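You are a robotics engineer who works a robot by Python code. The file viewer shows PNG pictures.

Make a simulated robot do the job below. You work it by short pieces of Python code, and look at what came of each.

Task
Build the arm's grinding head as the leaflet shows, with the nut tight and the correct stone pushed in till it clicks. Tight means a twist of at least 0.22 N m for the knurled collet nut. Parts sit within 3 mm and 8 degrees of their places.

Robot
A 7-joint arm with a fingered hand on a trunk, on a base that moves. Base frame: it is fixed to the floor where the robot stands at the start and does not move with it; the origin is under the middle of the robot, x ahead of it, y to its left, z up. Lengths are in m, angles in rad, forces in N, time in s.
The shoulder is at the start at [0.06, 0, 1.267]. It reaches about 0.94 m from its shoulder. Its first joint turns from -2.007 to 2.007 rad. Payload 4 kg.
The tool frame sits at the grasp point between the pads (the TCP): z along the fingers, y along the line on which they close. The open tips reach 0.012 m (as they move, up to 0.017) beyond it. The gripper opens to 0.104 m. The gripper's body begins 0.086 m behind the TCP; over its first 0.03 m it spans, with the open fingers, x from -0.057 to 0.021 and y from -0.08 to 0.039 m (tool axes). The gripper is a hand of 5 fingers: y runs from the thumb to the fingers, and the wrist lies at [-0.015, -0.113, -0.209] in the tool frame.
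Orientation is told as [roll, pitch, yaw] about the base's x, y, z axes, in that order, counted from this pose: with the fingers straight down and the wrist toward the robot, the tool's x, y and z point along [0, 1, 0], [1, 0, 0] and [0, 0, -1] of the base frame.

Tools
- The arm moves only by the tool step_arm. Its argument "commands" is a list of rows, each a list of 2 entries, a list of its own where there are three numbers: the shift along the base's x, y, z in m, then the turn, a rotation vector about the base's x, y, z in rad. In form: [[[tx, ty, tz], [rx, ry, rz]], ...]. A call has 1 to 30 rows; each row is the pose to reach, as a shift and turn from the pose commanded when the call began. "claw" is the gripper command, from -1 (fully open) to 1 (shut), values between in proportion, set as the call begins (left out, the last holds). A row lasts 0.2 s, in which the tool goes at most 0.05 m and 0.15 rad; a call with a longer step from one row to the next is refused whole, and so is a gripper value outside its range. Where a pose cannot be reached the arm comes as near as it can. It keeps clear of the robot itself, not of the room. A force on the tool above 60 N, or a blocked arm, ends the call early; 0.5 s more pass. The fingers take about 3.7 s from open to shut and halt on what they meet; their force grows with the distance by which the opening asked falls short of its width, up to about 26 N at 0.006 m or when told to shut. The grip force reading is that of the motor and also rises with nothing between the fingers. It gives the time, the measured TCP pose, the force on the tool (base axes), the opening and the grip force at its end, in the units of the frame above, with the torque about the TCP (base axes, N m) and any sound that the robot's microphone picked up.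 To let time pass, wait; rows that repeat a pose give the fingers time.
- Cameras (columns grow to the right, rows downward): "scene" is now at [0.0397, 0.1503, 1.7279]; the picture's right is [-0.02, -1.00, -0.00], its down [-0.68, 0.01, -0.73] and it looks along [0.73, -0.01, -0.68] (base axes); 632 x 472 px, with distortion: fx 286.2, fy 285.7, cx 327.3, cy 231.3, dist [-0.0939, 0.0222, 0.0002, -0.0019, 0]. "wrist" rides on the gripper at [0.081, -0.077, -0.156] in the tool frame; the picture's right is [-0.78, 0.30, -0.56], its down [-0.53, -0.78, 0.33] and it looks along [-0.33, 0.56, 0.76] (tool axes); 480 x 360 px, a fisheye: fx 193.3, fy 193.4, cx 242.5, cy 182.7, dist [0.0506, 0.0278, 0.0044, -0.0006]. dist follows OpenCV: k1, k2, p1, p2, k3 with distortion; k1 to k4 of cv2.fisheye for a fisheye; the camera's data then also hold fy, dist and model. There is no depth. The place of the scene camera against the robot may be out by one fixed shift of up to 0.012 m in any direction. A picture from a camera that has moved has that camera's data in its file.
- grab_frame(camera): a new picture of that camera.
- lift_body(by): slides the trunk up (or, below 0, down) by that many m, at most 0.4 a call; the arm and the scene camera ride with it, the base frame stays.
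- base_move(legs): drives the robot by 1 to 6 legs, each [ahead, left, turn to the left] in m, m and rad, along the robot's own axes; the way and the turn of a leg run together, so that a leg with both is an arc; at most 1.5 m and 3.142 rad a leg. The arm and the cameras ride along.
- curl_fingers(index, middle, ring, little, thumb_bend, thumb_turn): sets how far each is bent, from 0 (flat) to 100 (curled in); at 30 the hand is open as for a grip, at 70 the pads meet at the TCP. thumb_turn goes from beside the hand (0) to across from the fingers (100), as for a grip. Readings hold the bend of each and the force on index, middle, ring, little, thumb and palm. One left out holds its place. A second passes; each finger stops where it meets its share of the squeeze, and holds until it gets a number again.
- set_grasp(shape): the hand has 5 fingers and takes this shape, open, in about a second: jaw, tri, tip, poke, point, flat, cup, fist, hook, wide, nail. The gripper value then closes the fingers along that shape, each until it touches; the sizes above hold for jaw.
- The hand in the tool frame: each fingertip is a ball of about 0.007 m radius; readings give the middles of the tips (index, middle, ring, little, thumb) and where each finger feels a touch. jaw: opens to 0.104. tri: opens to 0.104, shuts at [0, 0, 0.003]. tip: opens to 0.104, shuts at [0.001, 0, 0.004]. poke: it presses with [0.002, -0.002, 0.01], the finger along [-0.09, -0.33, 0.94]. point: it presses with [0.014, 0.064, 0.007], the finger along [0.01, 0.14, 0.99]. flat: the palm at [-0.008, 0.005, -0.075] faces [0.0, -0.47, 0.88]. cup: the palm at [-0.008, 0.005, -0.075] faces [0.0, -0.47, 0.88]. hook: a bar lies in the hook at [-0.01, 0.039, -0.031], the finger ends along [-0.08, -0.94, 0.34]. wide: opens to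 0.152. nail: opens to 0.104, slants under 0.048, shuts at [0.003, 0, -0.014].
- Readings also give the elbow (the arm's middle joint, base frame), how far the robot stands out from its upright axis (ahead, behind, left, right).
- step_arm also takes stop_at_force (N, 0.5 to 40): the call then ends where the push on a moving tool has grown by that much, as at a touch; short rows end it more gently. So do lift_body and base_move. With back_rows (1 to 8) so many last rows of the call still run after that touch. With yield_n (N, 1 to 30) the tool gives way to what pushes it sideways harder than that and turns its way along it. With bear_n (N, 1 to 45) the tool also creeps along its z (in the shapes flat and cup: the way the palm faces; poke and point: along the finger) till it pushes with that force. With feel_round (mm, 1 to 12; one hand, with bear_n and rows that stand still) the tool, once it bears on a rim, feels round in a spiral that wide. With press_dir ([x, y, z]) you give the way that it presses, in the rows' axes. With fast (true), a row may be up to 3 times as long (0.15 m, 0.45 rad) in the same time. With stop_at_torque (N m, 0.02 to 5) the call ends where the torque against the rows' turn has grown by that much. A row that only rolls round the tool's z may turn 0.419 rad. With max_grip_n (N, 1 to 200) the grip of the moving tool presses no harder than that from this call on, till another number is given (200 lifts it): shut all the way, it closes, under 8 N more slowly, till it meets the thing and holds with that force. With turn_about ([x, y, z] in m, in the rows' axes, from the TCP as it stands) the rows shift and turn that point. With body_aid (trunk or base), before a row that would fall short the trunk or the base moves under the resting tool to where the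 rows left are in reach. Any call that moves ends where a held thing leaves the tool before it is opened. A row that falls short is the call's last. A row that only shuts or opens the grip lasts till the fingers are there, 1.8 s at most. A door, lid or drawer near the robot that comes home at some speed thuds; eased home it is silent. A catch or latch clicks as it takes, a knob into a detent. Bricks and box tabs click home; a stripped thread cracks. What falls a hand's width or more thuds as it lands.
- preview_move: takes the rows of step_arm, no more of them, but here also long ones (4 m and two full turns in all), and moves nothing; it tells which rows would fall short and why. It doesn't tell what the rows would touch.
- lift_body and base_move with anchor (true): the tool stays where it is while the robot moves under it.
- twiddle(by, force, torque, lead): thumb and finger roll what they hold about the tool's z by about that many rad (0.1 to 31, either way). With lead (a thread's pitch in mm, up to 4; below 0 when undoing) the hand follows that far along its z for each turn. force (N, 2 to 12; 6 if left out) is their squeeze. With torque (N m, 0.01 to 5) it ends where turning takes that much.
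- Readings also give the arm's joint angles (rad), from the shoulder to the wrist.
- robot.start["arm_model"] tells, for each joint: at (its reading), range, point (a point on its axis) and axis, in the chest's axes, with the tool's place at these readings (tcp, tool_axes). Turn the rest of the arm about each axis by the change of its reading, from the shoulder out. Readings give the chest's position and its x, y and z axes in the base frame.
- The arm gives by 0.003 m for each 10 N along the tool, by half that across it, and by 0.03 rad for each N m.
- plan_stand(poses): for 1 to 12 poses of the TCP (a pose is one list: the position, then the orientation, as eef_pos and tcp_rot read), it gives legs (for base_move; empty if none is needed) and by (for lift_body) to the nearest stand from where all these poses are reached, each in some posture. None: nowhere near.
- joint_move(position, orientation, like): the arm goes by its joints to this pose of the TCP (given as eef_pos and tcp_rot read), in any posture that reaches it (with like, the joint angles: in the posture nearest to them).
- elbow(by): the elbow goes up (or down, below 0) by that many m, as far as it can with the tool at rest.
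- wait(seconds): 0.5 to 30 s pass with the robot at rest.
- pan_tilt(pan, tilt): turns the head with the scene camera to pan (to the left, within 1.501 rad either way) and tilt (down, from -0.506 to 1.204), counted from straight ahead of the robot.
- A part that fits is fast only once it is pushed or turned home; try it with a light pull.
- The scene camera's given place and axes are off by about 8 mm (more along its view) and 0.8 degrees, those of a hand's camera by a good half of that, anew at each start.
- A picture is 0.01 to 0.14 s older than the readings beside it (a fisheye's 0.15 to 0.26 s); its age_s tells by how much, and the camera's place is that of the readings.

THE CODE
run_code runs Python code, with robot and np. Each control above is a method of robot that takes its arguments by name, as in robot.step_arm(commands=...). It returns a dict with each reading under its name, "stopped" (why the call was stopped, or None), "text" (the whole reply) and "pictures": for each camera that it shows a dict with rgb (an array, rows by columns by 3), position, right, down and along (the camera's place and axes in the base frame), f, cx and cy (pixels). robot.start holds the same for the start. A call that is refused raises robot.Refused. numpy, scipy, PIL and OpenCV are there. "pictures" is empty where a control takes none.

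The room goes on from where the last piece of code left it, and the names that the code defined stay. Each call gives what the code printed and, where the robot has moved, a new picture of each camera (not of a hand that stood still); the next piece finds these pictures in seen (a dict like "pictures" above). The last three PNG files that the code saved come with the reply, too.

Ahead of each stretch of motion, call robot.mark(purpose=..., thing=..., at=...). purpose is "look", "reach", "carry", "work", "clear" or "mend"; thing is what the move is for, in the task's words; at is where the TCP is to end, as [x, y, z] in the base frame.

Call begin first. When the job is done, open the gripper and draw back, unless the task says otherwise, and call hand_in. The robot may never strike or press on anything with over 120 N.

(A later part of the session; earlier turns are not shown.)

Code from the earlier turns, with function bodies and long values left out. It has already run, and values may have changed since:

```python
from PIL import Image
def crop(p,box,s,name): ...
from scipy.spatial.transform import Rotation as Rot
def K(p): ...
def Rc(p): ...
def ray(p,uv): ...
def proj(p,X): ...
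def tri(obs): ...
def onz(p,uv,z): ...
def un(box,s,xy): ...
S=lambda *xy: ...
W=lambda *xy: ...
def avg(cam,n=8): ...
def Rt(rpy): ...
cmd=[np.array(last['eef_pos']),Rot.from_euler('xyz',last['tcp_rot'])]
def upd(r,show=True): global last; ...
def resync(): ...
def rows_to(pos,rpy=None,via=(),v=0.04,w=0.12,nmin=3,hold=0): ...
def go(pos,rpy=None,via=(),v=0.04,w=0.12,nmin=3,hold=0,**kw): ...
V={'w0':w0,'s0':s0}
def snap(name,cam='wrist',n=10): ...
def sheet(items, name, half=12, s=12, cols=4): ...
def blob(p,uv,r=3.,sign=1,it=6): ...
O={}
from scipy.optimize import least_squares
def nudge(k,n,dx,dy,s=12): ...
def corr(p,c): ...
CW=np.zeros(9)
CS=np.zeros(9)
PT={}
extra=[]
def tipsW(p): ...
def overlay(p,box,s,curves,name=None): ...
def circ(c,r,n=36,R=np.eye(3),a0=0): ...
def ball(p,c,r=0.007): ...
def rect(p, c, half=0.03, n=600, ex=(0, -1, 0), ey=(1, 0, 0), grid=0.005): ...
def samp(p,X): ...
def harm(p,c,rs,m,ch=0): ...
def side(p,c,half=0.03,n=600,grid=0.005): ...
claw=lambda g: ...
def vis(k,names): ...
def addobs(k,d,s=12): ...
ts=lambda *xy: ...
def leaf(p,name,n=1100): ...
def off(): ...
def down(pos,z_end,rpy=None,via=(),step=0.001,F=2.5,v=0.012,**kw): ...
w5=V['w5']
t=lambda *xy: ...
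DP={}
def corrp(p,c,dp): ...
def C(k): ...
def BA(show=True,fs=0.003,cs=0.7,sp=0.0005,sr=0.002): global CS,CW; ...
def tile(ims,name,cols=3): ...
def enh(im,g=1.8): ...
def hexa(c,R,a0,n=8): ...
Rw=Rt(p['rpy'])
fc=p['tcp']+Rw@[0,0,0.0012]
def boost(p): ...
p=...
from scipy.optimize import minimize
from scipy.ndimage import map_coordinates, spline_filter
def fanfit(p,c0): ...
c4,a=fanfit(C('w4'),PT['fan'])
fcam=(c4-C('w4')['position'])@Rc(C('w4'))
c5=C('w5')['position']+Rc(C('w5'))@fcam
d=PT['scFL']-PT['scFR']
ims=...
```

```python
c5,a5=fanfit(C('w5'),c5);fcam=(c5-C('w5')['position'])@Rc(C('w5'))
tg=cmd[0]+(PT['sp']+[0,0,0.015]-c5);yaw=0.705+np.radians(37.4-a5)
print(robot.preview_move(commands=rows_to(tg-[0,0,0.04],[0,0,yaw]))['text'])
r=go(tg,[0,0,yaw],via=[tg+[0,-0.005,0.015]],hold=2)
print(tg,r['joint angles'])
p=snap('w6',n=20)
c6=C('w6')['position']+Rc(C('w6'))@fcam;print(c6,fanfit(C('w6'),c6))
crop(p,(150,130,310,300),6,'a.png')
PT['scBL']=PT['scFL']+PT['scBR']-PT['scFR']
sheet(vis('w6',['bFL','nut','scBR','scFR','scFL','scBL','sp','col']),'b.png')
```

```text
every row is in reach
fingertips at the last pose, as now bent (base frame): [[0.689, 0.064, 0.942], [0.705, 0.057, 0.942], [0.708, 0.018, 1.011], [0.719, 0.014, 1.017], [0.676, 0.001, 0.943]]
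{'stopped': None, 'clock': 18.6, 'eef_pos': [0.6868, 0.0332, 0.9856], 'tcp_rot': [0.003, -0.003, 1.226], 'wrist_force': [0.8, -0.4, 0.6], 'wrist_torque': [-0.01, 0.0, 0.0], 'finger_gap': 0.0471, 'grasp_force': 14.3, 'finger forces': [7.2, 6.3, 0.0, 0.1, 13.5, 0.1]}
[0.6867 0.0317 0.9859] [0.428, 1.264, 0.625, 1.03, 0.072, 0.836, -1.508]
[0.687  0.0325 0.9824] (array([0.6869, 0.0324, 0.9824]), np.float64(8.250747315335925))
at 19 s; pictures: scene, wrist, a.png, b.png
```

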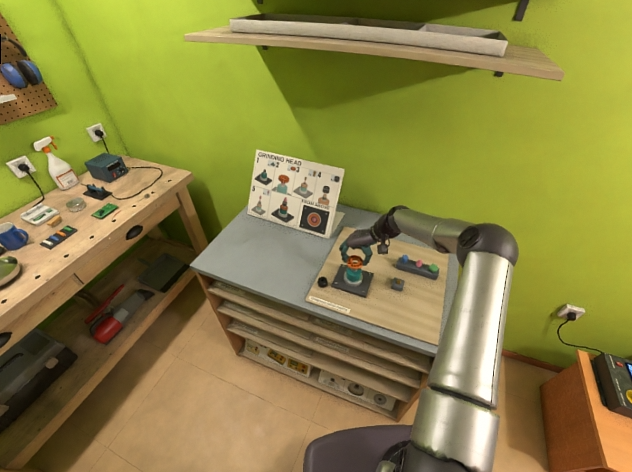

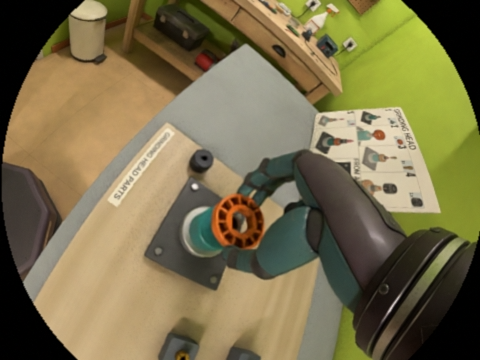

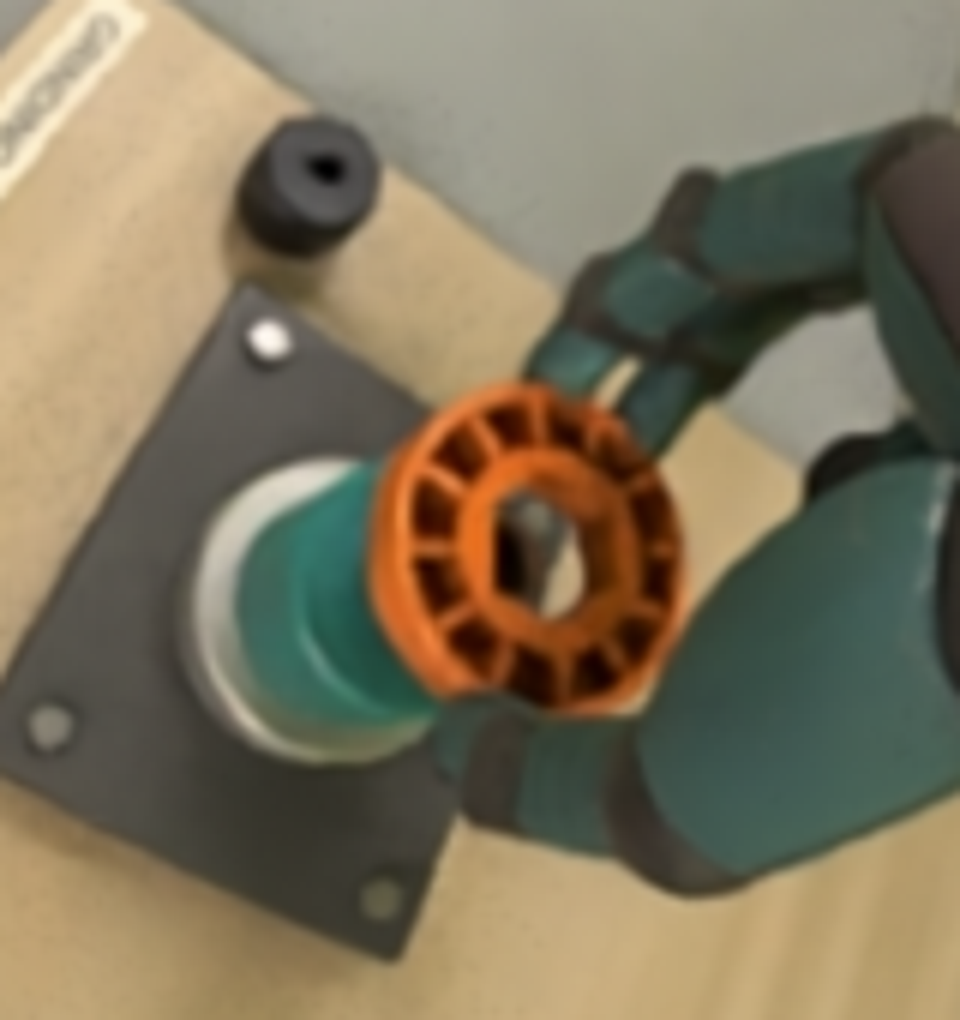

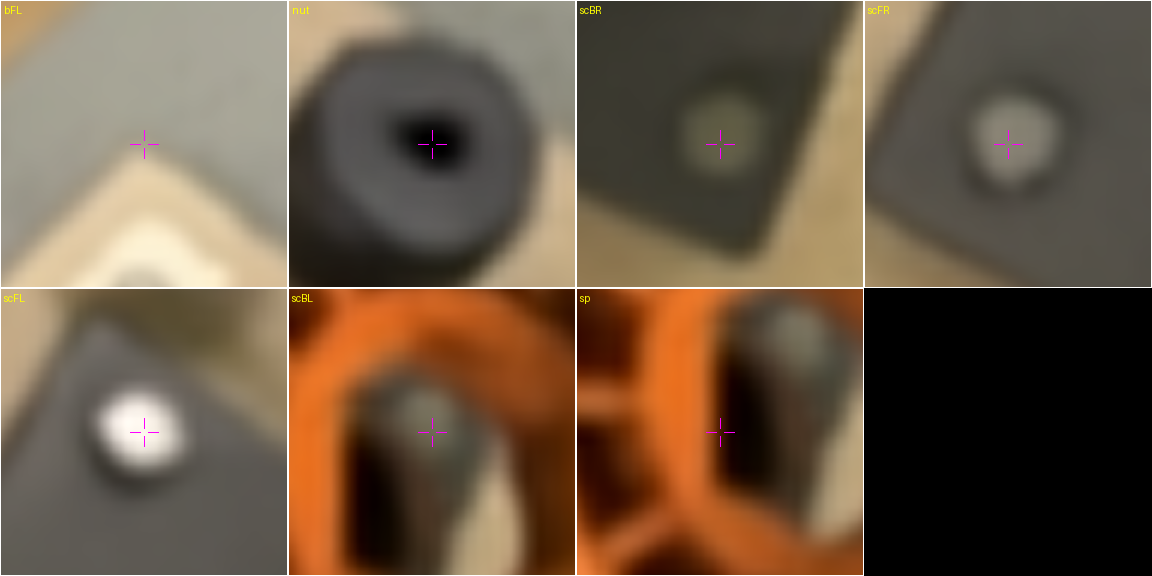

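```python
addobs('w6',{'bFL':(-2,0),'nut':(0,-2),'scBR':(2,-10),'scFR':(6,-7),'scFL':(-4,-4)})
for n,rr in (('scFR',6),('scFL',6),('scBR',5.5)): O['w6'][n]=blob(V['w6'],O['w6'][n],rr)
# the held fan is centred on the TCP (finger touches): use as constraint
uvF=proj(C('w6'),fanfit(C('w6'),c6)[0])
BA()
c4,a=fanfit(C('w4'),PT['fan']);dF=np.linalg.norm(c4-C('w4')['position'])
o,d=ray(C('w6'),uvF);c6=o+d*dF;print(c6,fanfit(C('w6'),c6),PT['sp']-c6)
overlay(C('w6'),(175,180,275,265),10,[circ(PT['sp'],0.0065),circ(PT['sp'],0.0095),circ(PT['sp']-[0,0,0.032],0.025),hexa(c6,0.0128,38)],'a.png')
```

```text
cost 31.60021913196606 93
CW [-0.0005 -0.0041  0.0057 -0.0046 -0.0062 -0.0053 -0.0019 -0.4634 -0.7108] 
  sd [0.0011 0.0009 0.0012 0.0031 0.003  0.002  0.0023 0.6012 0.6531]
CS [ 0.0034  0.0014 -0.0002  0.0014  0.0101 -0.0073 -0.0003 -0.241  -0.0127]
w1 [ 0.4 -0.1  0.6 -0.6 -0.2  0.7]
w0 [-0.3 -0.1  0.1  1.2  0.4  1.7]
w2 [ 0.1  0.1 -0.3 -0.   0.8 -1.7]
w3 [ 0.2  0.8 -0.3  0.2 -1.  -1.2]
w5 [-0.3 -0.4 -0.3 -1.6  0.5  1.7]
w6 [-0.1 -0.2  0.1  0.2  0.1 -0.9]
bBL [0.9936 0.0431 0.8702] [3.1 1.9 0.7] {'w1': (0.4, 0.8), 'w0': (-0.7, -0.0), 's0': (0.7, -0.7), 'w2': (0.2, -0.6), 'w3': (0.1, -0.7)}
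bBR [ 0.8186 -0.3796  0.8703] [2.8 2.1 0.7] {'w0': (-0.0, 0.1), 's0': (-0.1, -0.1)}
bFL [0.6059 0.2053 0.8703] [1.  1.3 0.7] {'w0': (-0.0, 0.1), 's0': (-0.4, -0.4), 'w2': (-0.1, 0.5), 'w3': (-0.0, 0.1), 'w5': (-0.1, 0.1), 'w6': (0.1, -0.1)}
bFR [ 0.4307 -0.2198  0.8703] [0.8 0.8 0.7] {'w1': (0.1, -0.0), 'w0': (-0.4, 0.1), 's0': (-0.2, -0.4), 'w2': (-0.2, 0.3), 'w3': (0.1, -0.1)}
blue [ 0.7541 -0.1687  0.9279] [1.3 1.1 1.5] {'w1': (-0.0, 0.0), 'w0': (0.0, 0.0), 's0': (-0.1, -0.0), 'w5': (0.0, 0.0)}
col [ 0.6616 -0.1309  0.8984] [1.1 1.  1.8] {'w1': (0.0, -0.0), 'w5': (-0.0, 0.0)}
fan [ 0.585  -0.1915  0.8804] [0.9 0.8 1.4] {'w1': (0.2, -0.0), 'w0': (0.1, 0.2), 's0': (0.2, -0.2), 'w2': (-0.1, -0.2), 'w3': (-0.1, -0.1)}
green [ 0.7119 -0.2709  0.9146] [1.4 1.2 1.7] {'w1': (0.1, -0.1), 'w0': (0.0, -0.0), 's0': (0.0, 0.3)}
nut [0.6726 0.1424 0.8956] [1.  1.1 1.2] {'w1': (-0.1, 0.0), 'w0': (-0.1, -0.1), 'w2': (0.1, 0.1), 'w3': (0.2, 0.1), 'w5': (-0.1, 0.0), 'w6': (-0.0, -0.1)}
scBR [ 0.7043 -0.0319  0.8884] [0.9 0.9 1.1] {'w1': (0.0, 0.1), 'w0': (0.2, -0.1), 'w2': (-0.1, -0.2), 'w3': (-0.0, -0.1), 'w6': (-0.0, 0.0)}
scFL [0.6663 0.0964 0.8885] [0.9 0.9 1.1] {'w1': (0.1, 0.0), 'w0': (-0.1, -0.2), 's0': (-0.1, 0.1), 'w2': (-0.2, -0.2), 'w5': (-0.2, 0.1), 'w6': (0.3, 0.0)}
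scFR [0.6268 0.0003 0.8885] [0.8 0.8 1.1] {'w1': (-0.2, -0.2), 'w0': (-0.0, 0.2), 's0': (0.2, 0.1), 'w2': (0.1, 0.1), 'w3': (-0.0, -0.0), 'w5': (0.2, -0.1), 'w6': (-0.2, 0.1)}
sp [0.6852 0.0323 0.968 ] [0.9 0.9 1.1] {'w1': (-0.1, -0.1), 'w0': (0.0, -0.1), 's0': (-0.1, 0.1), 'w2': (0.3, 0.4), 'w5': (0.0, 0.0)}
[0.6866 0.0323 0.9823] (array([0.6866, 0.0323, 0.9823]), np.float64(8.190982777110888)) [-0.0014  0.     -0.0144]
at 19 s; pictures: a.png
```

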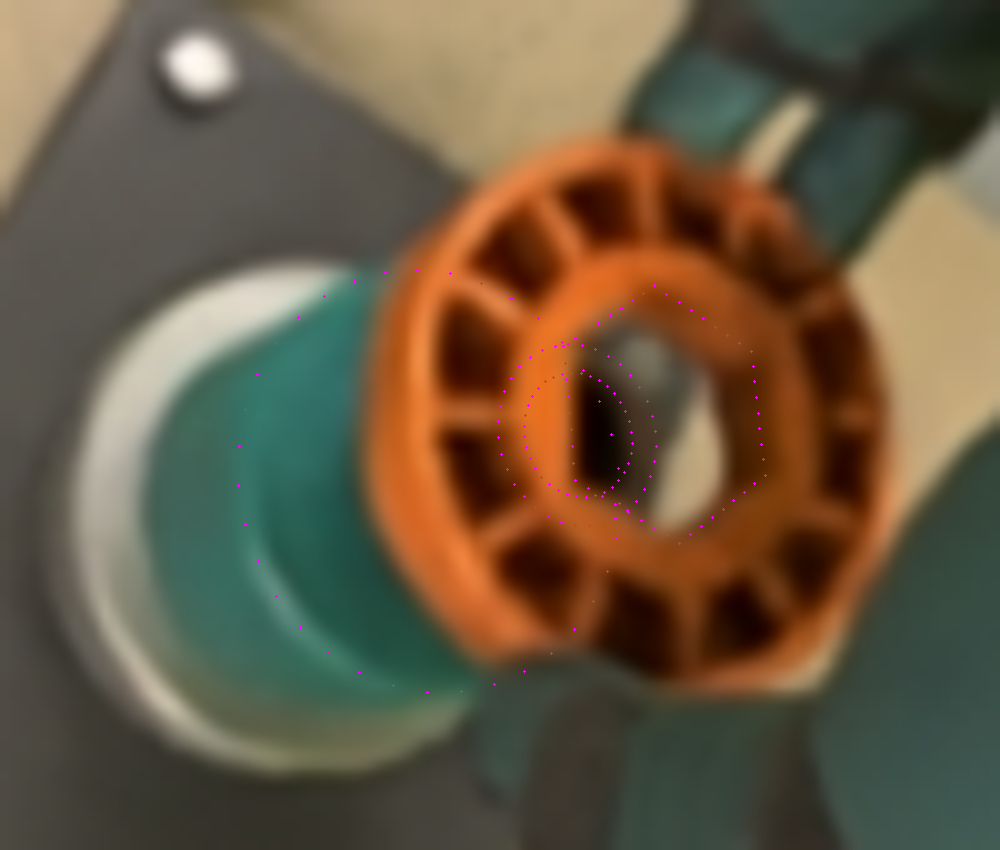

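```python
tg=cmd[0]+[-0.0014,0,-0.002];yaw=1.214
r=down(tg,tg[2]-0.040,rpy=[0,0,yaw],step=0.0015,F=4)
print(r['text'])
p=snap('w7',n=15);crop(p,(175,180,275,275),9,'a.png')
```

```text
{'stopped': "stopped in row 30: the force on the tool changed by as much as was asked; the commanded pose now lies on the row's line, as far along as the tool got", 'clock': 25.3, 'eef_pos': [0.6857, 0.0316, 0.9478], 'tcp_rot': [0.004, -0.005, 1.215], 'wrist_force': [0.9, 0.1, 1.7], 'wrist_torque': [0.03, -0.01, -0.02], 'finger_gap': 0.0476, 'grasp_force': 13.9, 'finger forces': [8.0, 6.9, 0.0, 0.0, 13.6, 0.1]}
clock: 25.3
eef_pos: [0.6857, 0.0316, 0.9478]
tcp_rot: [0.004, -0.005, 1.215]
wrist_force: [0.9, 0.1, 1.7]
wrist_torque: [0.03, -0.01, -0.02]
finger_gap: 0.0476
grasp_force: 13.9
shape: tri
bend: [51.0, 51.0, 100.0, 100.0, 53.0, 100.0]
finger forces: [8.0, 6.9, 0.0, 0.0, 13.6, 0.1]
fingertips: [[0.0077, 0.0314, 0.0043], [-0.0073, 0.0311, 0.0042], [-0.0251, -0.0046, -0.0656], [-0.0376, -0.0051, -0.0711], [-0.0004, -0.0323, 0.0033]]
touch: [[0.0069, 0.0276, 0.0036], [-0.0078, 0.0273, 0.0038], -, -, [-0.0003, -0.0275, 0.0027]]
joint angles: [0.422, 1.337, 0.62, 1.005, 0.066, 0.796, -1.536]
elbow: [0.3704, -0.1413, 1.3493]
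joints allow a turn about the tool's z of: [3.316, -0.698]
trunk travel left (down, up): [-0.847, 0.143]
robot x, y, heading: [-0.0008, -0.0005, -0.003]
stands out: [0.752, 0.276, 0.276, 0.276]
chest position: [0.0027, 0.001, 1.2658]
chest axes: [[1.0, 0.0, -0.0022], [0.0, 1.0, -0.0002], [0.0022, 0.0002, 1.0]]
head pan, tilt: [-0.016, 0.752]
stopped in row 30: the force on the tool changed by as much as was asked; the commanded pose now lies on the row's line, as far along as the tool got
at 25 s; pictures: scene, wrist, a.png
```

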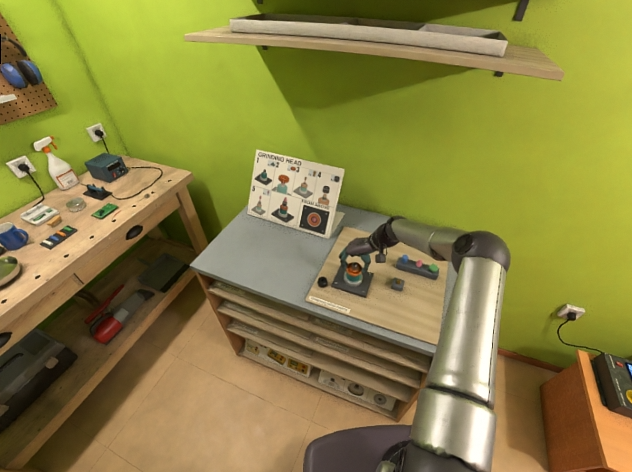

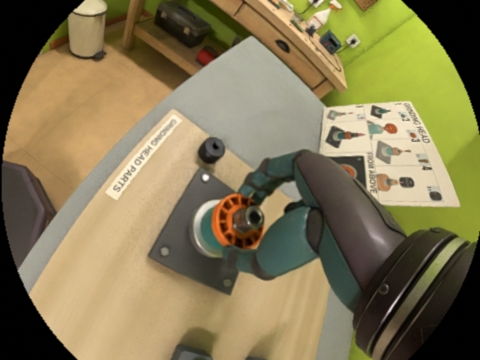

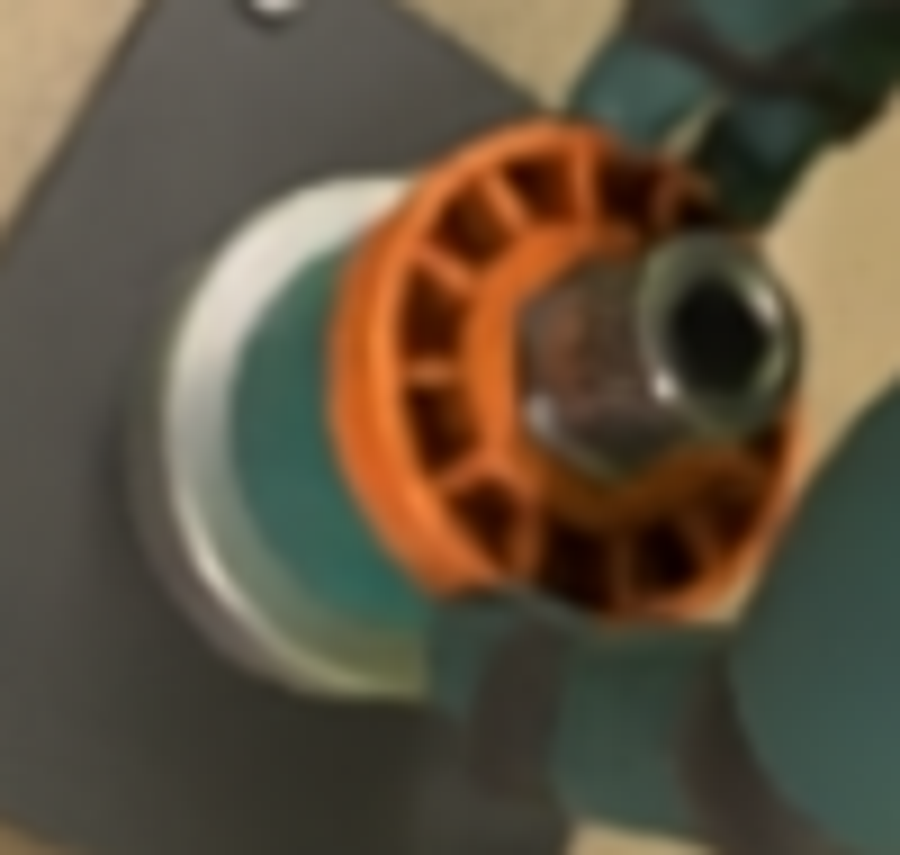

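```python
robot.mark(purpose='work',thing='orange fan',at=[0.6855,0.032,0.947])
r=upd(robot.step_arm(commands=[[[0,0,0],[0,0,0]]]*4,bear_n=7));resync();print(r['text'])
tile([side(C(k),PT['col']-[0,0,0.01],0.03,420,grid=0.005) for k in ('w0','w1','w3','w5','s0')]+[rect(C('w5'),PT['col'],0.03,420)],'a.png')
sheet(vis('w7',['bFL','nut','scBR','scFR','scFL','sp']),'b.png',cols=3)
```

```text
{'stopped': None, 'clock': 26.2, 'eef_pos': [0.6848, 0.0331, 0.9468], 'tcp_rot': [0.002, -0.006, 1.214], 'wrist_force': [1.0, -0.8, 7.2], 'wrist_torque': [0.03, 0.0, 0.01], 'finger_gap': 0.0479, 'grasp_force': 13.5, 'finger forces': [8.0, 7.1, 0.0, 0.1, 13.8, 0.0]}
clock: 26.2
eef_pos: [0.6848, 0.0331, 0.9468]
tcp_rot: [0.002, -0.006, 1.214]
wrist_force: [1.0, -0.8, 7.2]
mean force: [1.28, -0.09, 3.86]
wrist_torque: [0.03, 0.0, 0.01]
finger_gap: 0.0479
grasp_force: 13.5
shape: tri
bend: [51.0, 51.0, 100.0, 100.0, 52.0, 100.0]
finger forces: [8.0, 7.1, 0.0, 0.1, 13.8, 0.0]
fingertips: [[0.0077, 0.031, 0.0045], [-0.0073, 0.0311, 0.0042], [-0.0251, -0.0046, -0.0656], [-0.0376, -0.0051, -0.0711], [0.0002, -0.0338, 0.0028]]
touch: [[0.007, 0.0278, 0.0035], [-0.0075, 0.0267, 0.0039], -, -, [-0.0005, -0.0274, 0.0032]]
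joint angles: [0.422, 1.339, 0.621, 1.005, 0.066, 0.791, -1.538]
elbow: [0.3704, -0.1413, 1.3493]
joints allow a turn about the tool's z of: [3.316, -0.698]
trunk travel left (down, up): [-0.847, 0.143]
robot x, y, heading: [-0.0008, -0.0005, -0.003]
stands out: [0.752, 0.276, 0.276, 0.276]
chest position: [0.0032, -0.0007, 1.2673]
chest axes: [[1.0, 0.0, -0.0018], [0.0, 1.0, -0.0001], [0.0018, 0.0001, 1.0]]
head pan, tilt: [-0.016, 0.752]
view azimuth 15.647518574862787
view azimuth -10.819070809932798
view azimuth 16.658912031241456
view azimuth -53.77815372831674
view azimuth -24.033923114692318
at 26 s; pictures: scene, wrist, a.png, b.png
```

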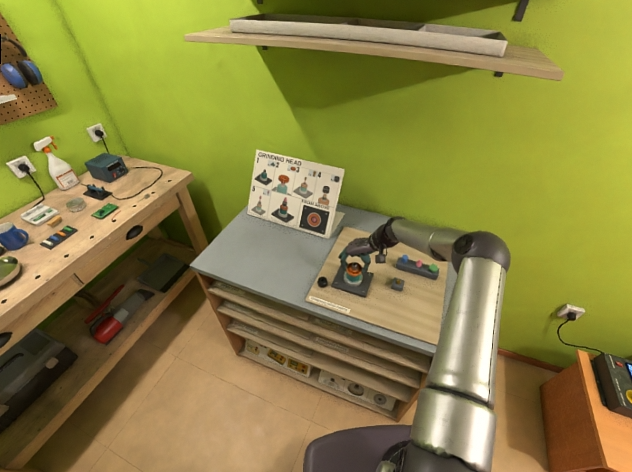

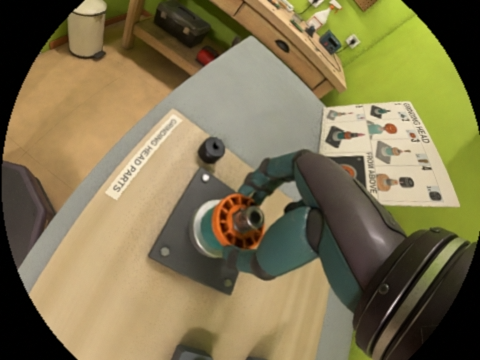

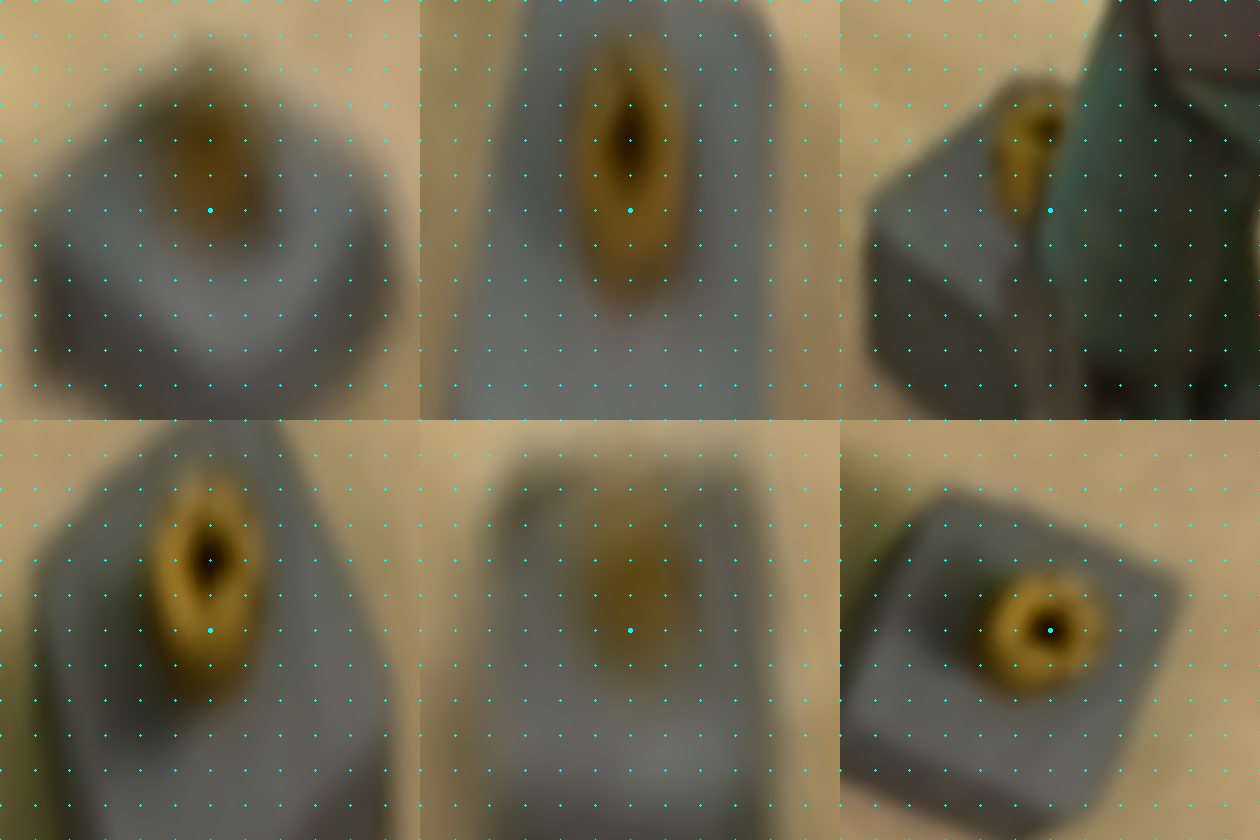

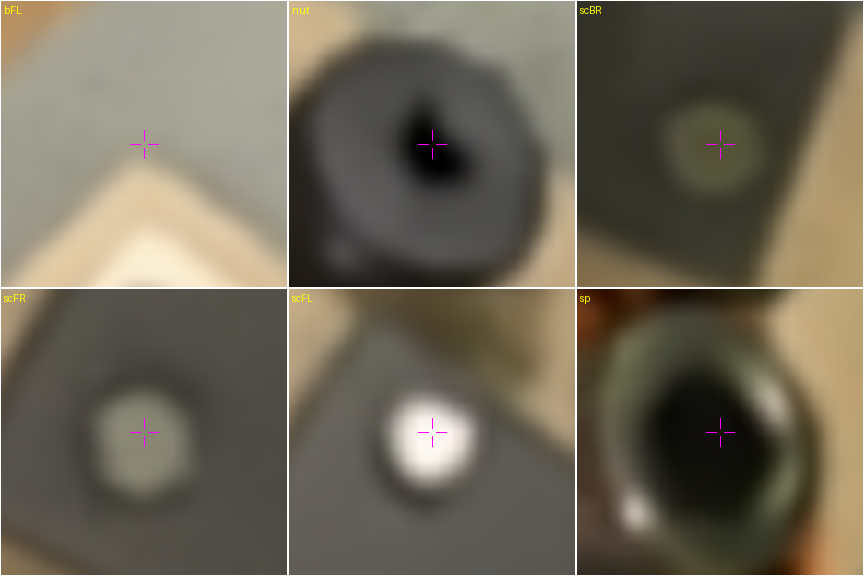

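```python
addobs('w7',{'bFL':(-4,12),'nut':(-1,12),'scBR':(-8,5),'scFR':(-3,11),'scFL':(-2,8),'sp':(-7,12)})
for n,rr in (('scFR',6.5),('scFL',6),('scBR',6)): O['w7'][n]=blob(V['w7'],O['w7'][n],rr)
BA(False);print(PT['sp'],PT['col'],PT['nut'])
robot.mark(purpose='clear',thing='orange fan',at=[0.685,0.032,0.995])
z=[0,0,0]
rows=[[z,z]]*3+[[[0,0,h],z] for h in (0.002,0.008,0.02,0.035,0.048)]
r=upd(robot.step_arm(commands=rows,claw=claw(0.07)));resync()
snap('w8',n=12)
robot.mark(purpose='reach',thing='collet',at=[0.6616,-0.131,0.900])
r=go([0.6616,-0.131,0.928],[0,0,1.0],via=[[0.675,-0.05,1.01],[0.6616,-0.131,0.98]],v=0.035,claw=claw(0.036),hold=1)
print(r['text'])
p=snap('w9',n=15);crop(p,(170,170,290,290),8,'a.png')
crop(V['w8'],(170,180,270,280),8,'b.png')
sheet(vis('w9',['bFL','bFR','nut','scBR','scFR','scFL','sp','col']),'c.png')
```

```text
[0.6854 0.0321 0.968 ] [ 0.6617 -0.1311  0.8986] [0.673  0.1422 0.8954]
{'stopped': None, 'clock': 29.9, 'eef_pos': [0.6853, 0.033, 0.9914], 'tcp_rot': [0.003, -0.006, 1.213], 'wrist_force': [-0.5, 0.2, 0.6], 'wrist_torque': [-0.01, 0.02, 0.02], 'finger_gap': 0.07, 'grasp_force': 0.0, 'finger forces': [0.0, 0.0, 0.1, 0.0, 0.1, 0.0]}
{'stopped': None, 'clock': 32.6, 'eef_pos': [0.6617, -0.1317, 0.9278], 'tcp_rot': [-0.005, -0.001, 1.0], 'wrist_force': [-0.1, 0.3, -1.0], 'wrist_torque': [0.03, -0.02, 0.0], 'finger_gap': 0.0375, 'grasp_force': 0.0, 'finger forces': [0.0, 0.0, 0.0, 0.1, 0.0, 0.0]}
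clock: 32.6
eef_pos: [0.6617, -0.1317, 0.9278]
tcp_rot: [-0.005, -0.001, 1.0]
wrist_force: [-0.1, 0.3, -1.0]
wrist_torque: [0.03, -0.02, 0.0]
finger_gap: 0.0375
grasp_force: 0.0
shape: tri
bend: [57.0, 56.0, 95.0, 96.0, 55.0, 100.0]
finger forces: [0.0, 0.0, 0.0, 0.1, 0.0, 0.0]
fingertips: [[0.0095, 0.0259, 0.004], [-0.0081, 0.0251, 0.0032], [-0.0242, -0.0072, -0.0549], [-0.0373, -0.0078, -0.0608], [-0.0005, -0.0265, 0.0041]]
joint angles: [0.686, 1.361, 0.599, 1.012, 0.089, 0.792, -1.616]
elbow: [0.3235, -0.2192, 1.3422]
joints allow a turn about the tool's z of: [1.571, -0.698]
trunk travel left (down, up): [-0.847, 0.143]
robot x, y, heading: [-0.0008, -0.0005, -0.003]
stands out: [0.727, 0.276, 0.276, 0.302]
chest position: [0.0021, -0.0016, 1.2668]
chest axes: [[1.0, 0.0, -0.002], [0.0, 1.0, 0.0004], [0.002, -0.0004, 1.0]]
head pan, tilt: [-0.016, 0.752]
at 33 s; pictures: scene, wrist, a.png, b.png, c.png
```

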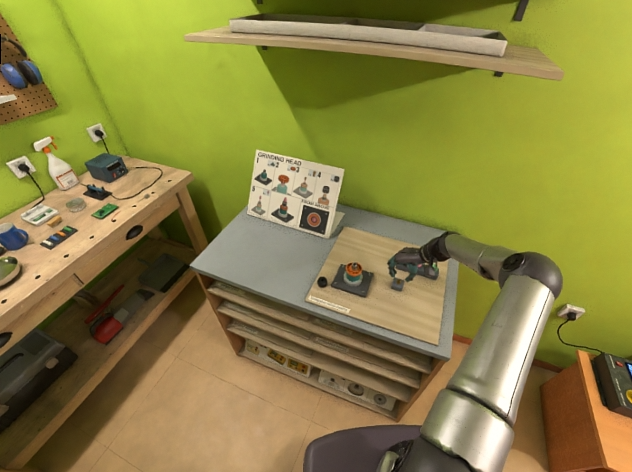

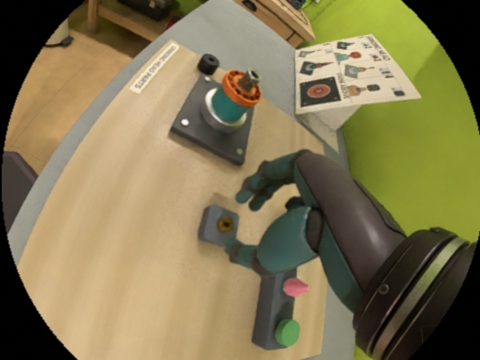

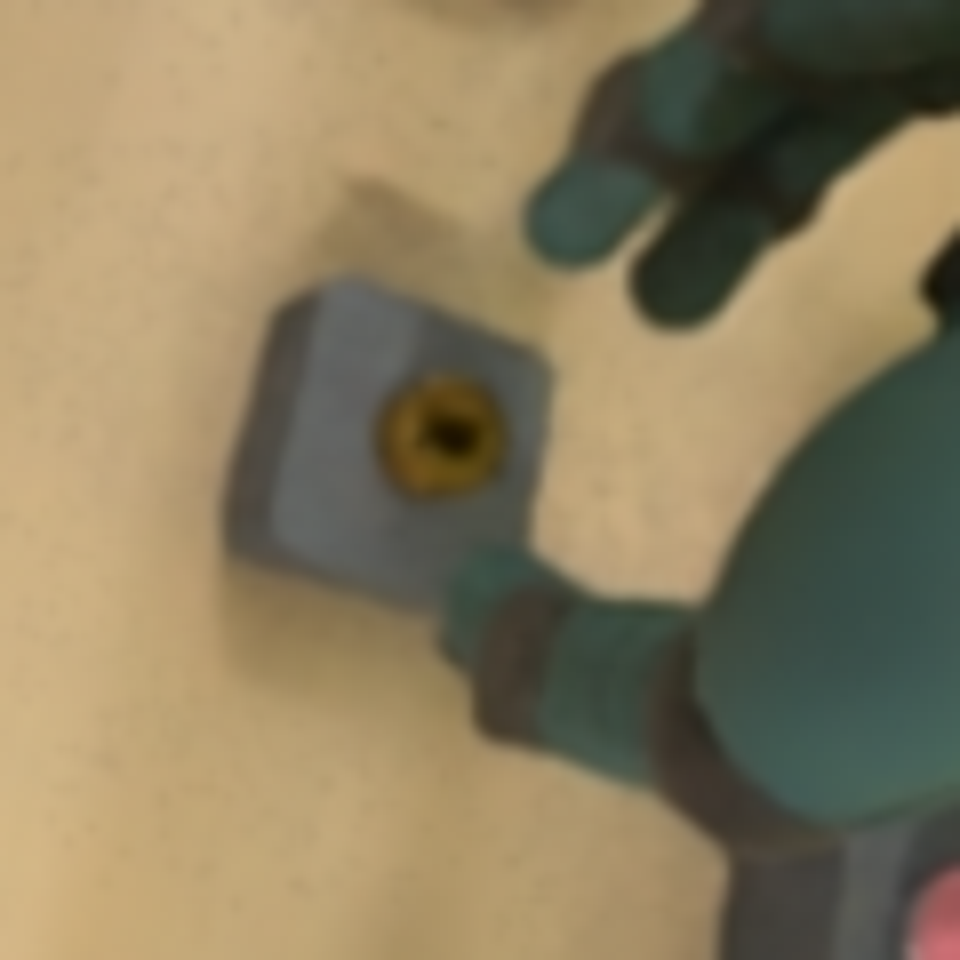

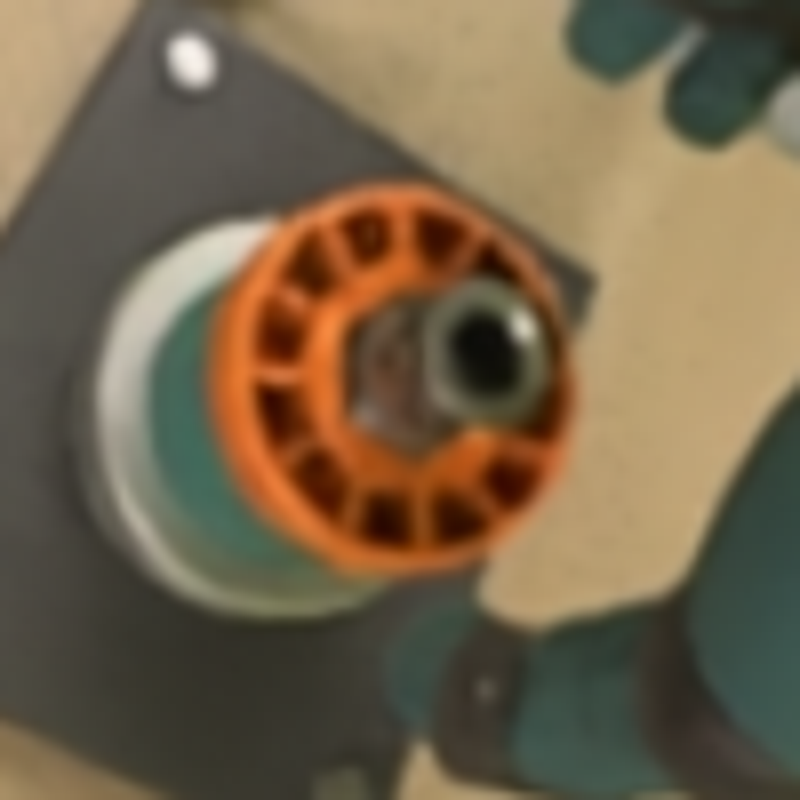

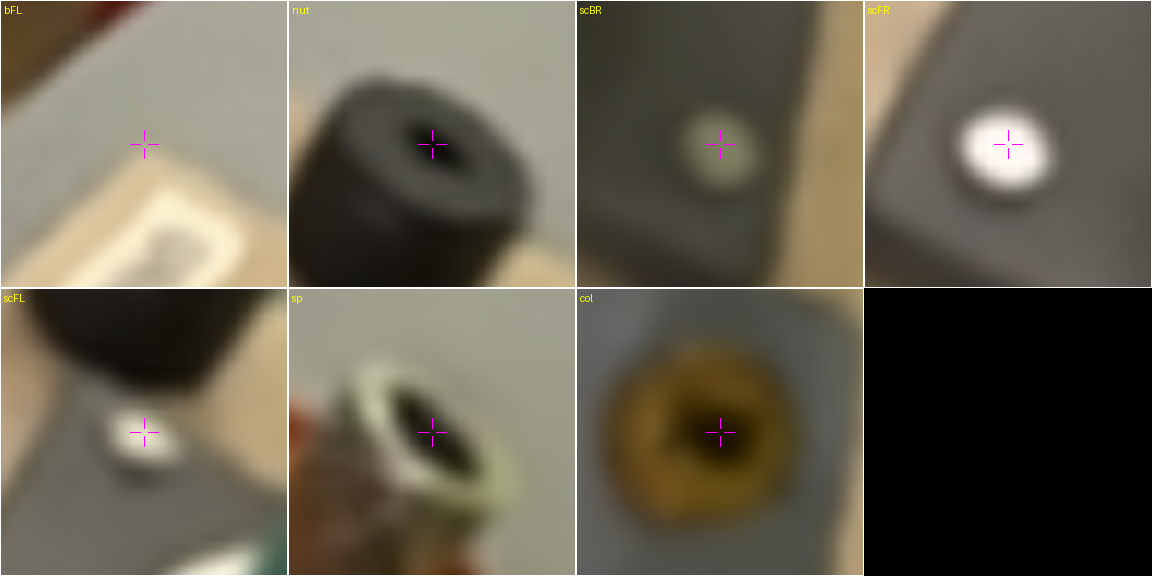

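```python
addobs('w9',{'bFL':(3,-3),'nut':(2,3),'scBR':(0,6),'scFR':(-3,5),'scFL':(-2,4),'sp':(2,1),'col':(-3,2)})
for n,rr in (('scFR',6),('scBR',5.5)): O['w9'][n]=blob(V['w9'],O['w9'][n],rr)
BA(False);print(PT['sp'],PT['col'],PT['nut'],DP['w9'])
def sq(c,h,a0=-22.5,n=10):
    v=circ(c,h*2**.5,4,a0=np.radians(a0+45));return np.concatenate([v[i]+np.linspace(0,1,n,endpoint=False)[:,None]*(v[(i+1)%4]-v[i]) for i in range(4)])
def ov(k,c,curves,half=22,s=10):
    p=C(k);u,v=np.round(proj(p,c)).astype(int);return overlay(p,(u-half,v-half,u+half,v+half),s,curves)
at=lambda c,z:np.array([c[0],c[1],z])
c=PT['col'];cs=[sq(at(c,0.888),0.019),sq(at(c,0.8702),0.019),circ(c,0.0065,20),circ(at(c,0.894),0.0078,20)]
tile([ov(k,at(c,0.888),cs,25,10) for k in ('w9','w3','w4','w5')],'a.png',2)
side(C('w9'),PT['sp']-[0,0,0.03],0.045,700).save('b.png')
```

```text
[0.6856 0.032  0.968 ] [ 0.6615 -0.1311  0.8989] [0.6733 0.1423 0.8951] [0.0001 0.0003 0.     0.     0.0002 0.0006]
view azimuth 54.098946108485066
at 33 s; pictures: a.png, b.png
```

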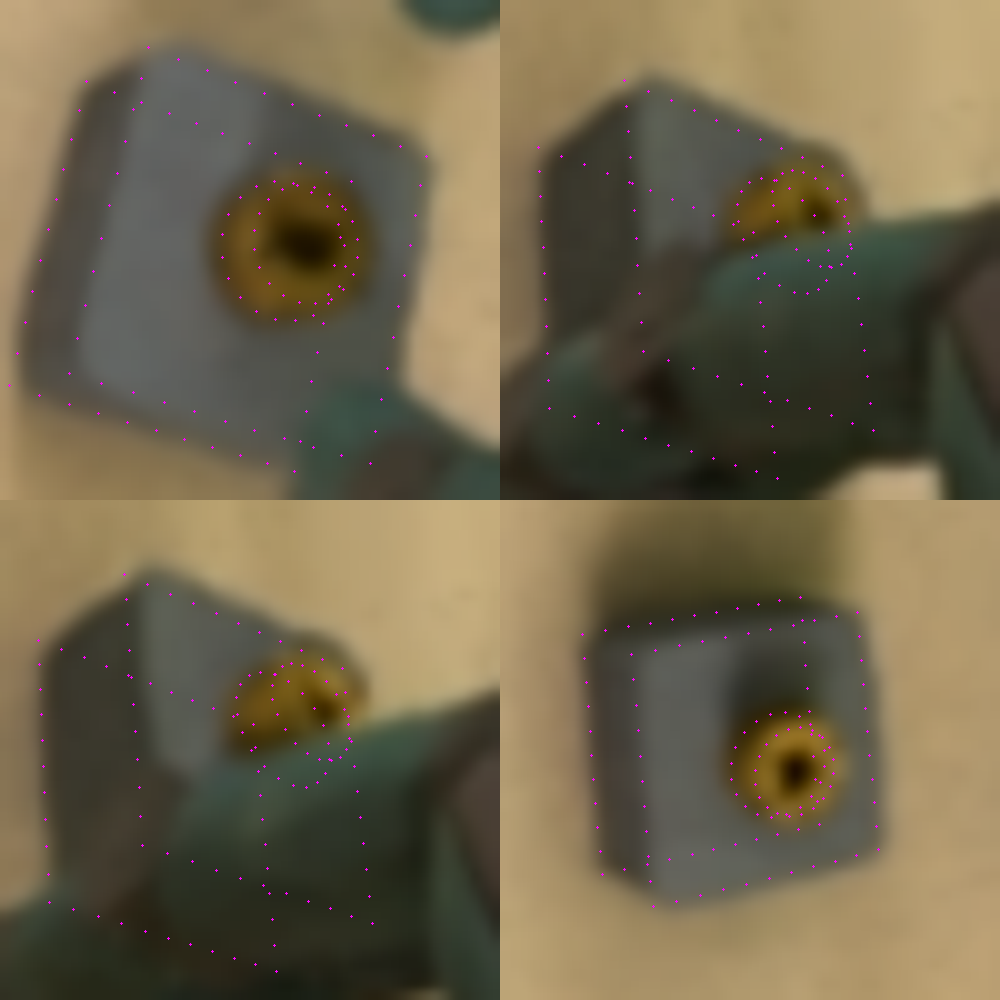

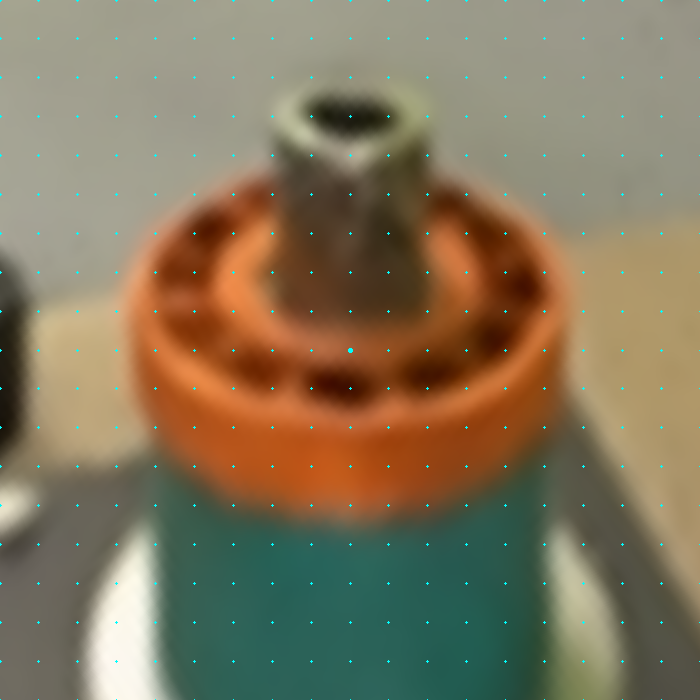

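```python
ey=np.array([np.cos(1.0),np.sin(1.0),0])
tg=at(PT['col'],0.906)-0.001*ey+[0,0.0004,0]
r=down(tg,0.8985,rpy=[0.003,0,1.0],step=0.0007,F=2,claw=claw(0.025))
print(r['text'])
p=snap('w10',n=12);c=PT['col']
ov('w10',c,[circ(c,0.0065,20),circ(at(c,0.894),0.008,20)]+[ball(C('w10'),b) for b in tipsW(p)[[0,1,4]]],45,10).save('a.png')
```

```text
{'stopped': "stopped in row 14: the force on the tool changed by as much as was asked; the commanded pose now lies on the row's line, as far along as the tool got", 'clock': 36.1, 'eef_pos': [0.6598, -0.134, 0.9011], 'tcp_rot': [0.006, 0.004, 1.0], 'wrist_force': [-0.4, 1.2, 0.7], 'wrist_torque': [0.03, 0.0, 0.01], 'finger_gap': 0.0247, 'grasp_force': 0.1, 'finger forces': [0.1, 0.1, 0.0, 0.1, 0.0, 0.0]}
clock: 36.1
eef_pos: [0.6598, -0.134, 0.9011]
tcp_rot: [0.006, 0.004, 1.0]
wrist_force: [-0.4, 1.2, 0.7]
wrist_torque: [0.03, 0.0, 0.01]
finger_gap: 0.0247
grasp_force: 0.1
shape: tri
bend: [61.0, 60.0, 95.0, 96.0, 61.0, 100.0]
finger forces: [0.1, 0.1, 0.0, 0.1, 0.0, 0.0]
fingertips: [[0.0088, 0.0192, 0.0039], [-0.0094, 0.0198, 0.0035], [-0.0251, -0.0069, -0.0561], [-0.0359, -0.0087, -0.0618], [0.0006, -0.0213, 0.0033]]
joint angles: [0.677, 1.421, 0.592, 0.967, 0.084, 0.792, -1.632]
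elbow: [0.3264, -0.2166, 1.3193]
joints allow a turn about the tool's z of: [1.571, -0.698]
trunk travel left (down, up): [-0.847, 0.143]
robot x, y, heading: [-0.0008, -0.0005, -0.003]
stands out: [0.727, 0.276, 0.276, 0.304]
chest position: [0.0021, -0.0016, 1.2668]
chest axes: [[1.0, 0.0, -0.002], [0.0, 1.0, 0.0004], [0.002, -0.0004, 1.0]]
head pan, tilt: [-0.016, 0.752]
stopped in row 14: the force on the tool changed by as much as was asked; the commanded pose now lies on the row's line, as far along as the tool got
at 36 s; pictures: scene, wrist, a.png
```

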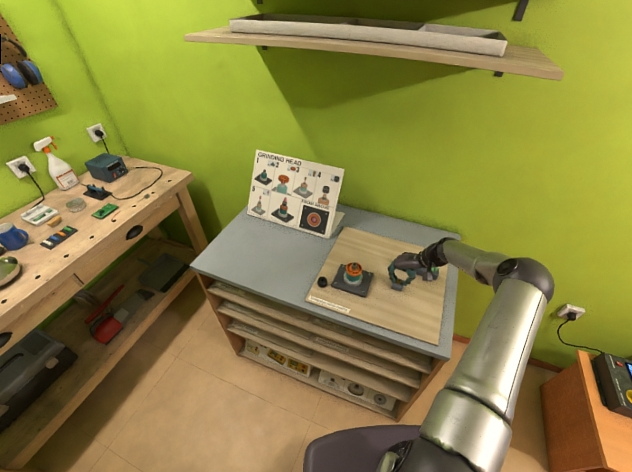

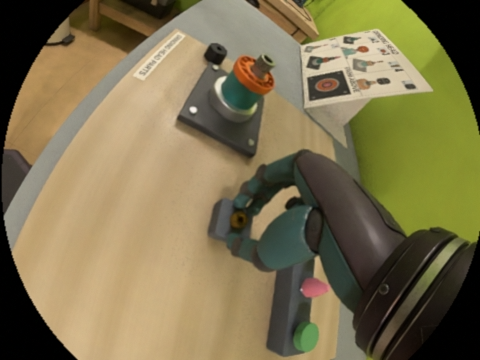

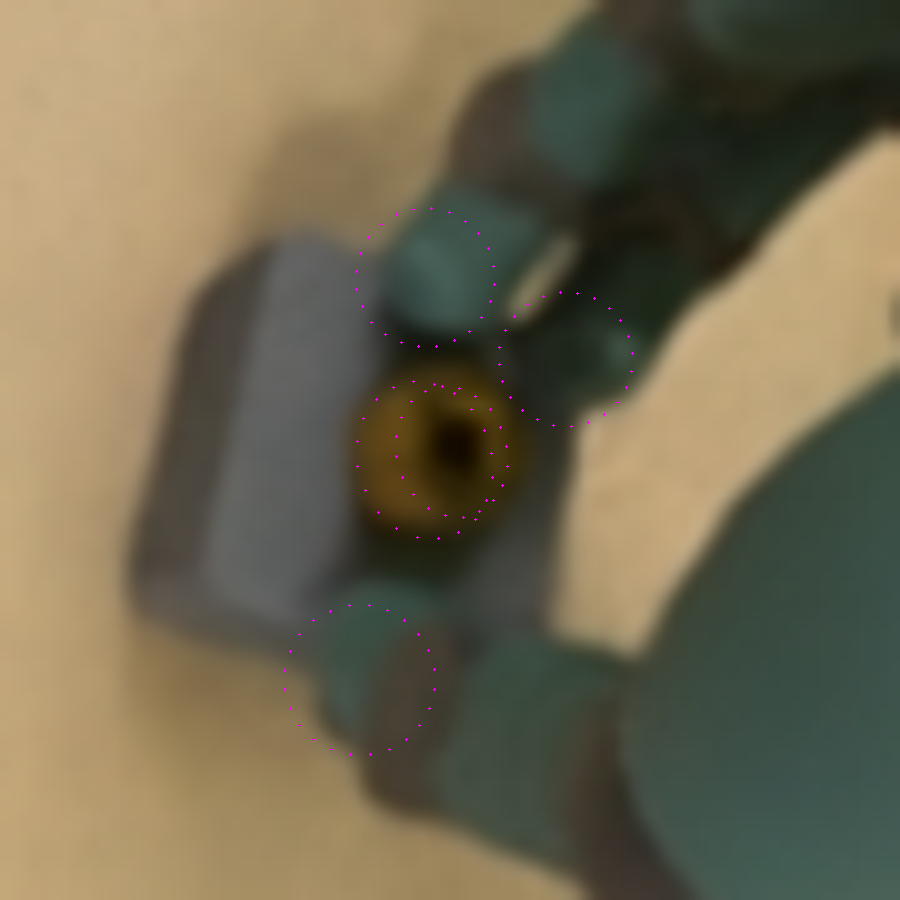

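```python
r=upd(robot.step_arm(commands=[[z,z]],claw=1,max_grip_n=7));print(r['text'])
p=snap('w11',n=12)
ov('w11',c,[circ(c,0.0065,20),circ(at(c,0.894),0.008,20)],45,10).save('a.png')
```

```text
{'stopped': None, 'clock': 37.7, 'eef_pos': [0.6599, -0.1339, 0.9014], 'tcp_rot': [0.006, 0.004, 1.0], 'wrist_force': [0.4, -0.2, 1.1], 'wrist_torque': [0.02, 0.0, -0.01], 'finger_gap': 0.0069, 'grasp_force': 6.4, 'finger forces': [4.8, 3.6, 0.0, 0.0, 6.0, 0.0]}
clock: 37.7
eef_pos: [0.6599, -0.1339, 0.9014]
tcp_rot: [0.006, 0.004, 1.0]
wrist_force: [0.4, -0.2, 1.1]
mean force: [-0.02, 0.09, 0.39]
wrist_torque: [0.02, 0.0, -0.01]
finger_gap: 0.0069
grasp_force: 6.4
shape: tri
bend: [66.0, 69.0, 99.0, 100.0, 67.0, 100.0]
finger forces: [4.8, 3.6, 0.0, 0.0, 6.0, 0.0]
fingertips: [[0.0095, 0.0124, 0.0037], [-0.0091, 0.0089, 0.0027], [-0.0251, -0.0075, -0.0606], [-0.035, -0.0075, -0.0671], [0.0001, -0.0117, 0.0027]]
touch: [[0.0066, 0.0084, 0.0041], [-0.0039, 0.006, 0.0051], -, -, [-0.0007, -0.0055, 0.0039]]
joint angles: [0.675, 1.419, 0.592, 0.969, 0.084, 0.792, -1.632]
elbow: [0.3264, -0.2166, 1.3193]
joints allow a turn about the tool's z of: [1.571, -0.698]
trunk travel left (down, up): [-0.847, 0.143]
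robot x, y, heading: [-0.0008, -0.0005, -0.003]
stands out: [0.727, 0.276, 0.276, 0.303]
chest position: [0.0021, -0.0015, 1.2669]
chest axes: [[1.0, 0.0, -0.002], [0.0, 1.0, 0.0004], [0.002, -0.0004, 1.0]]
head pan, tilt: [-0.016, 0.752]
at 38 s; pictures: scene, wrist, a.png
```

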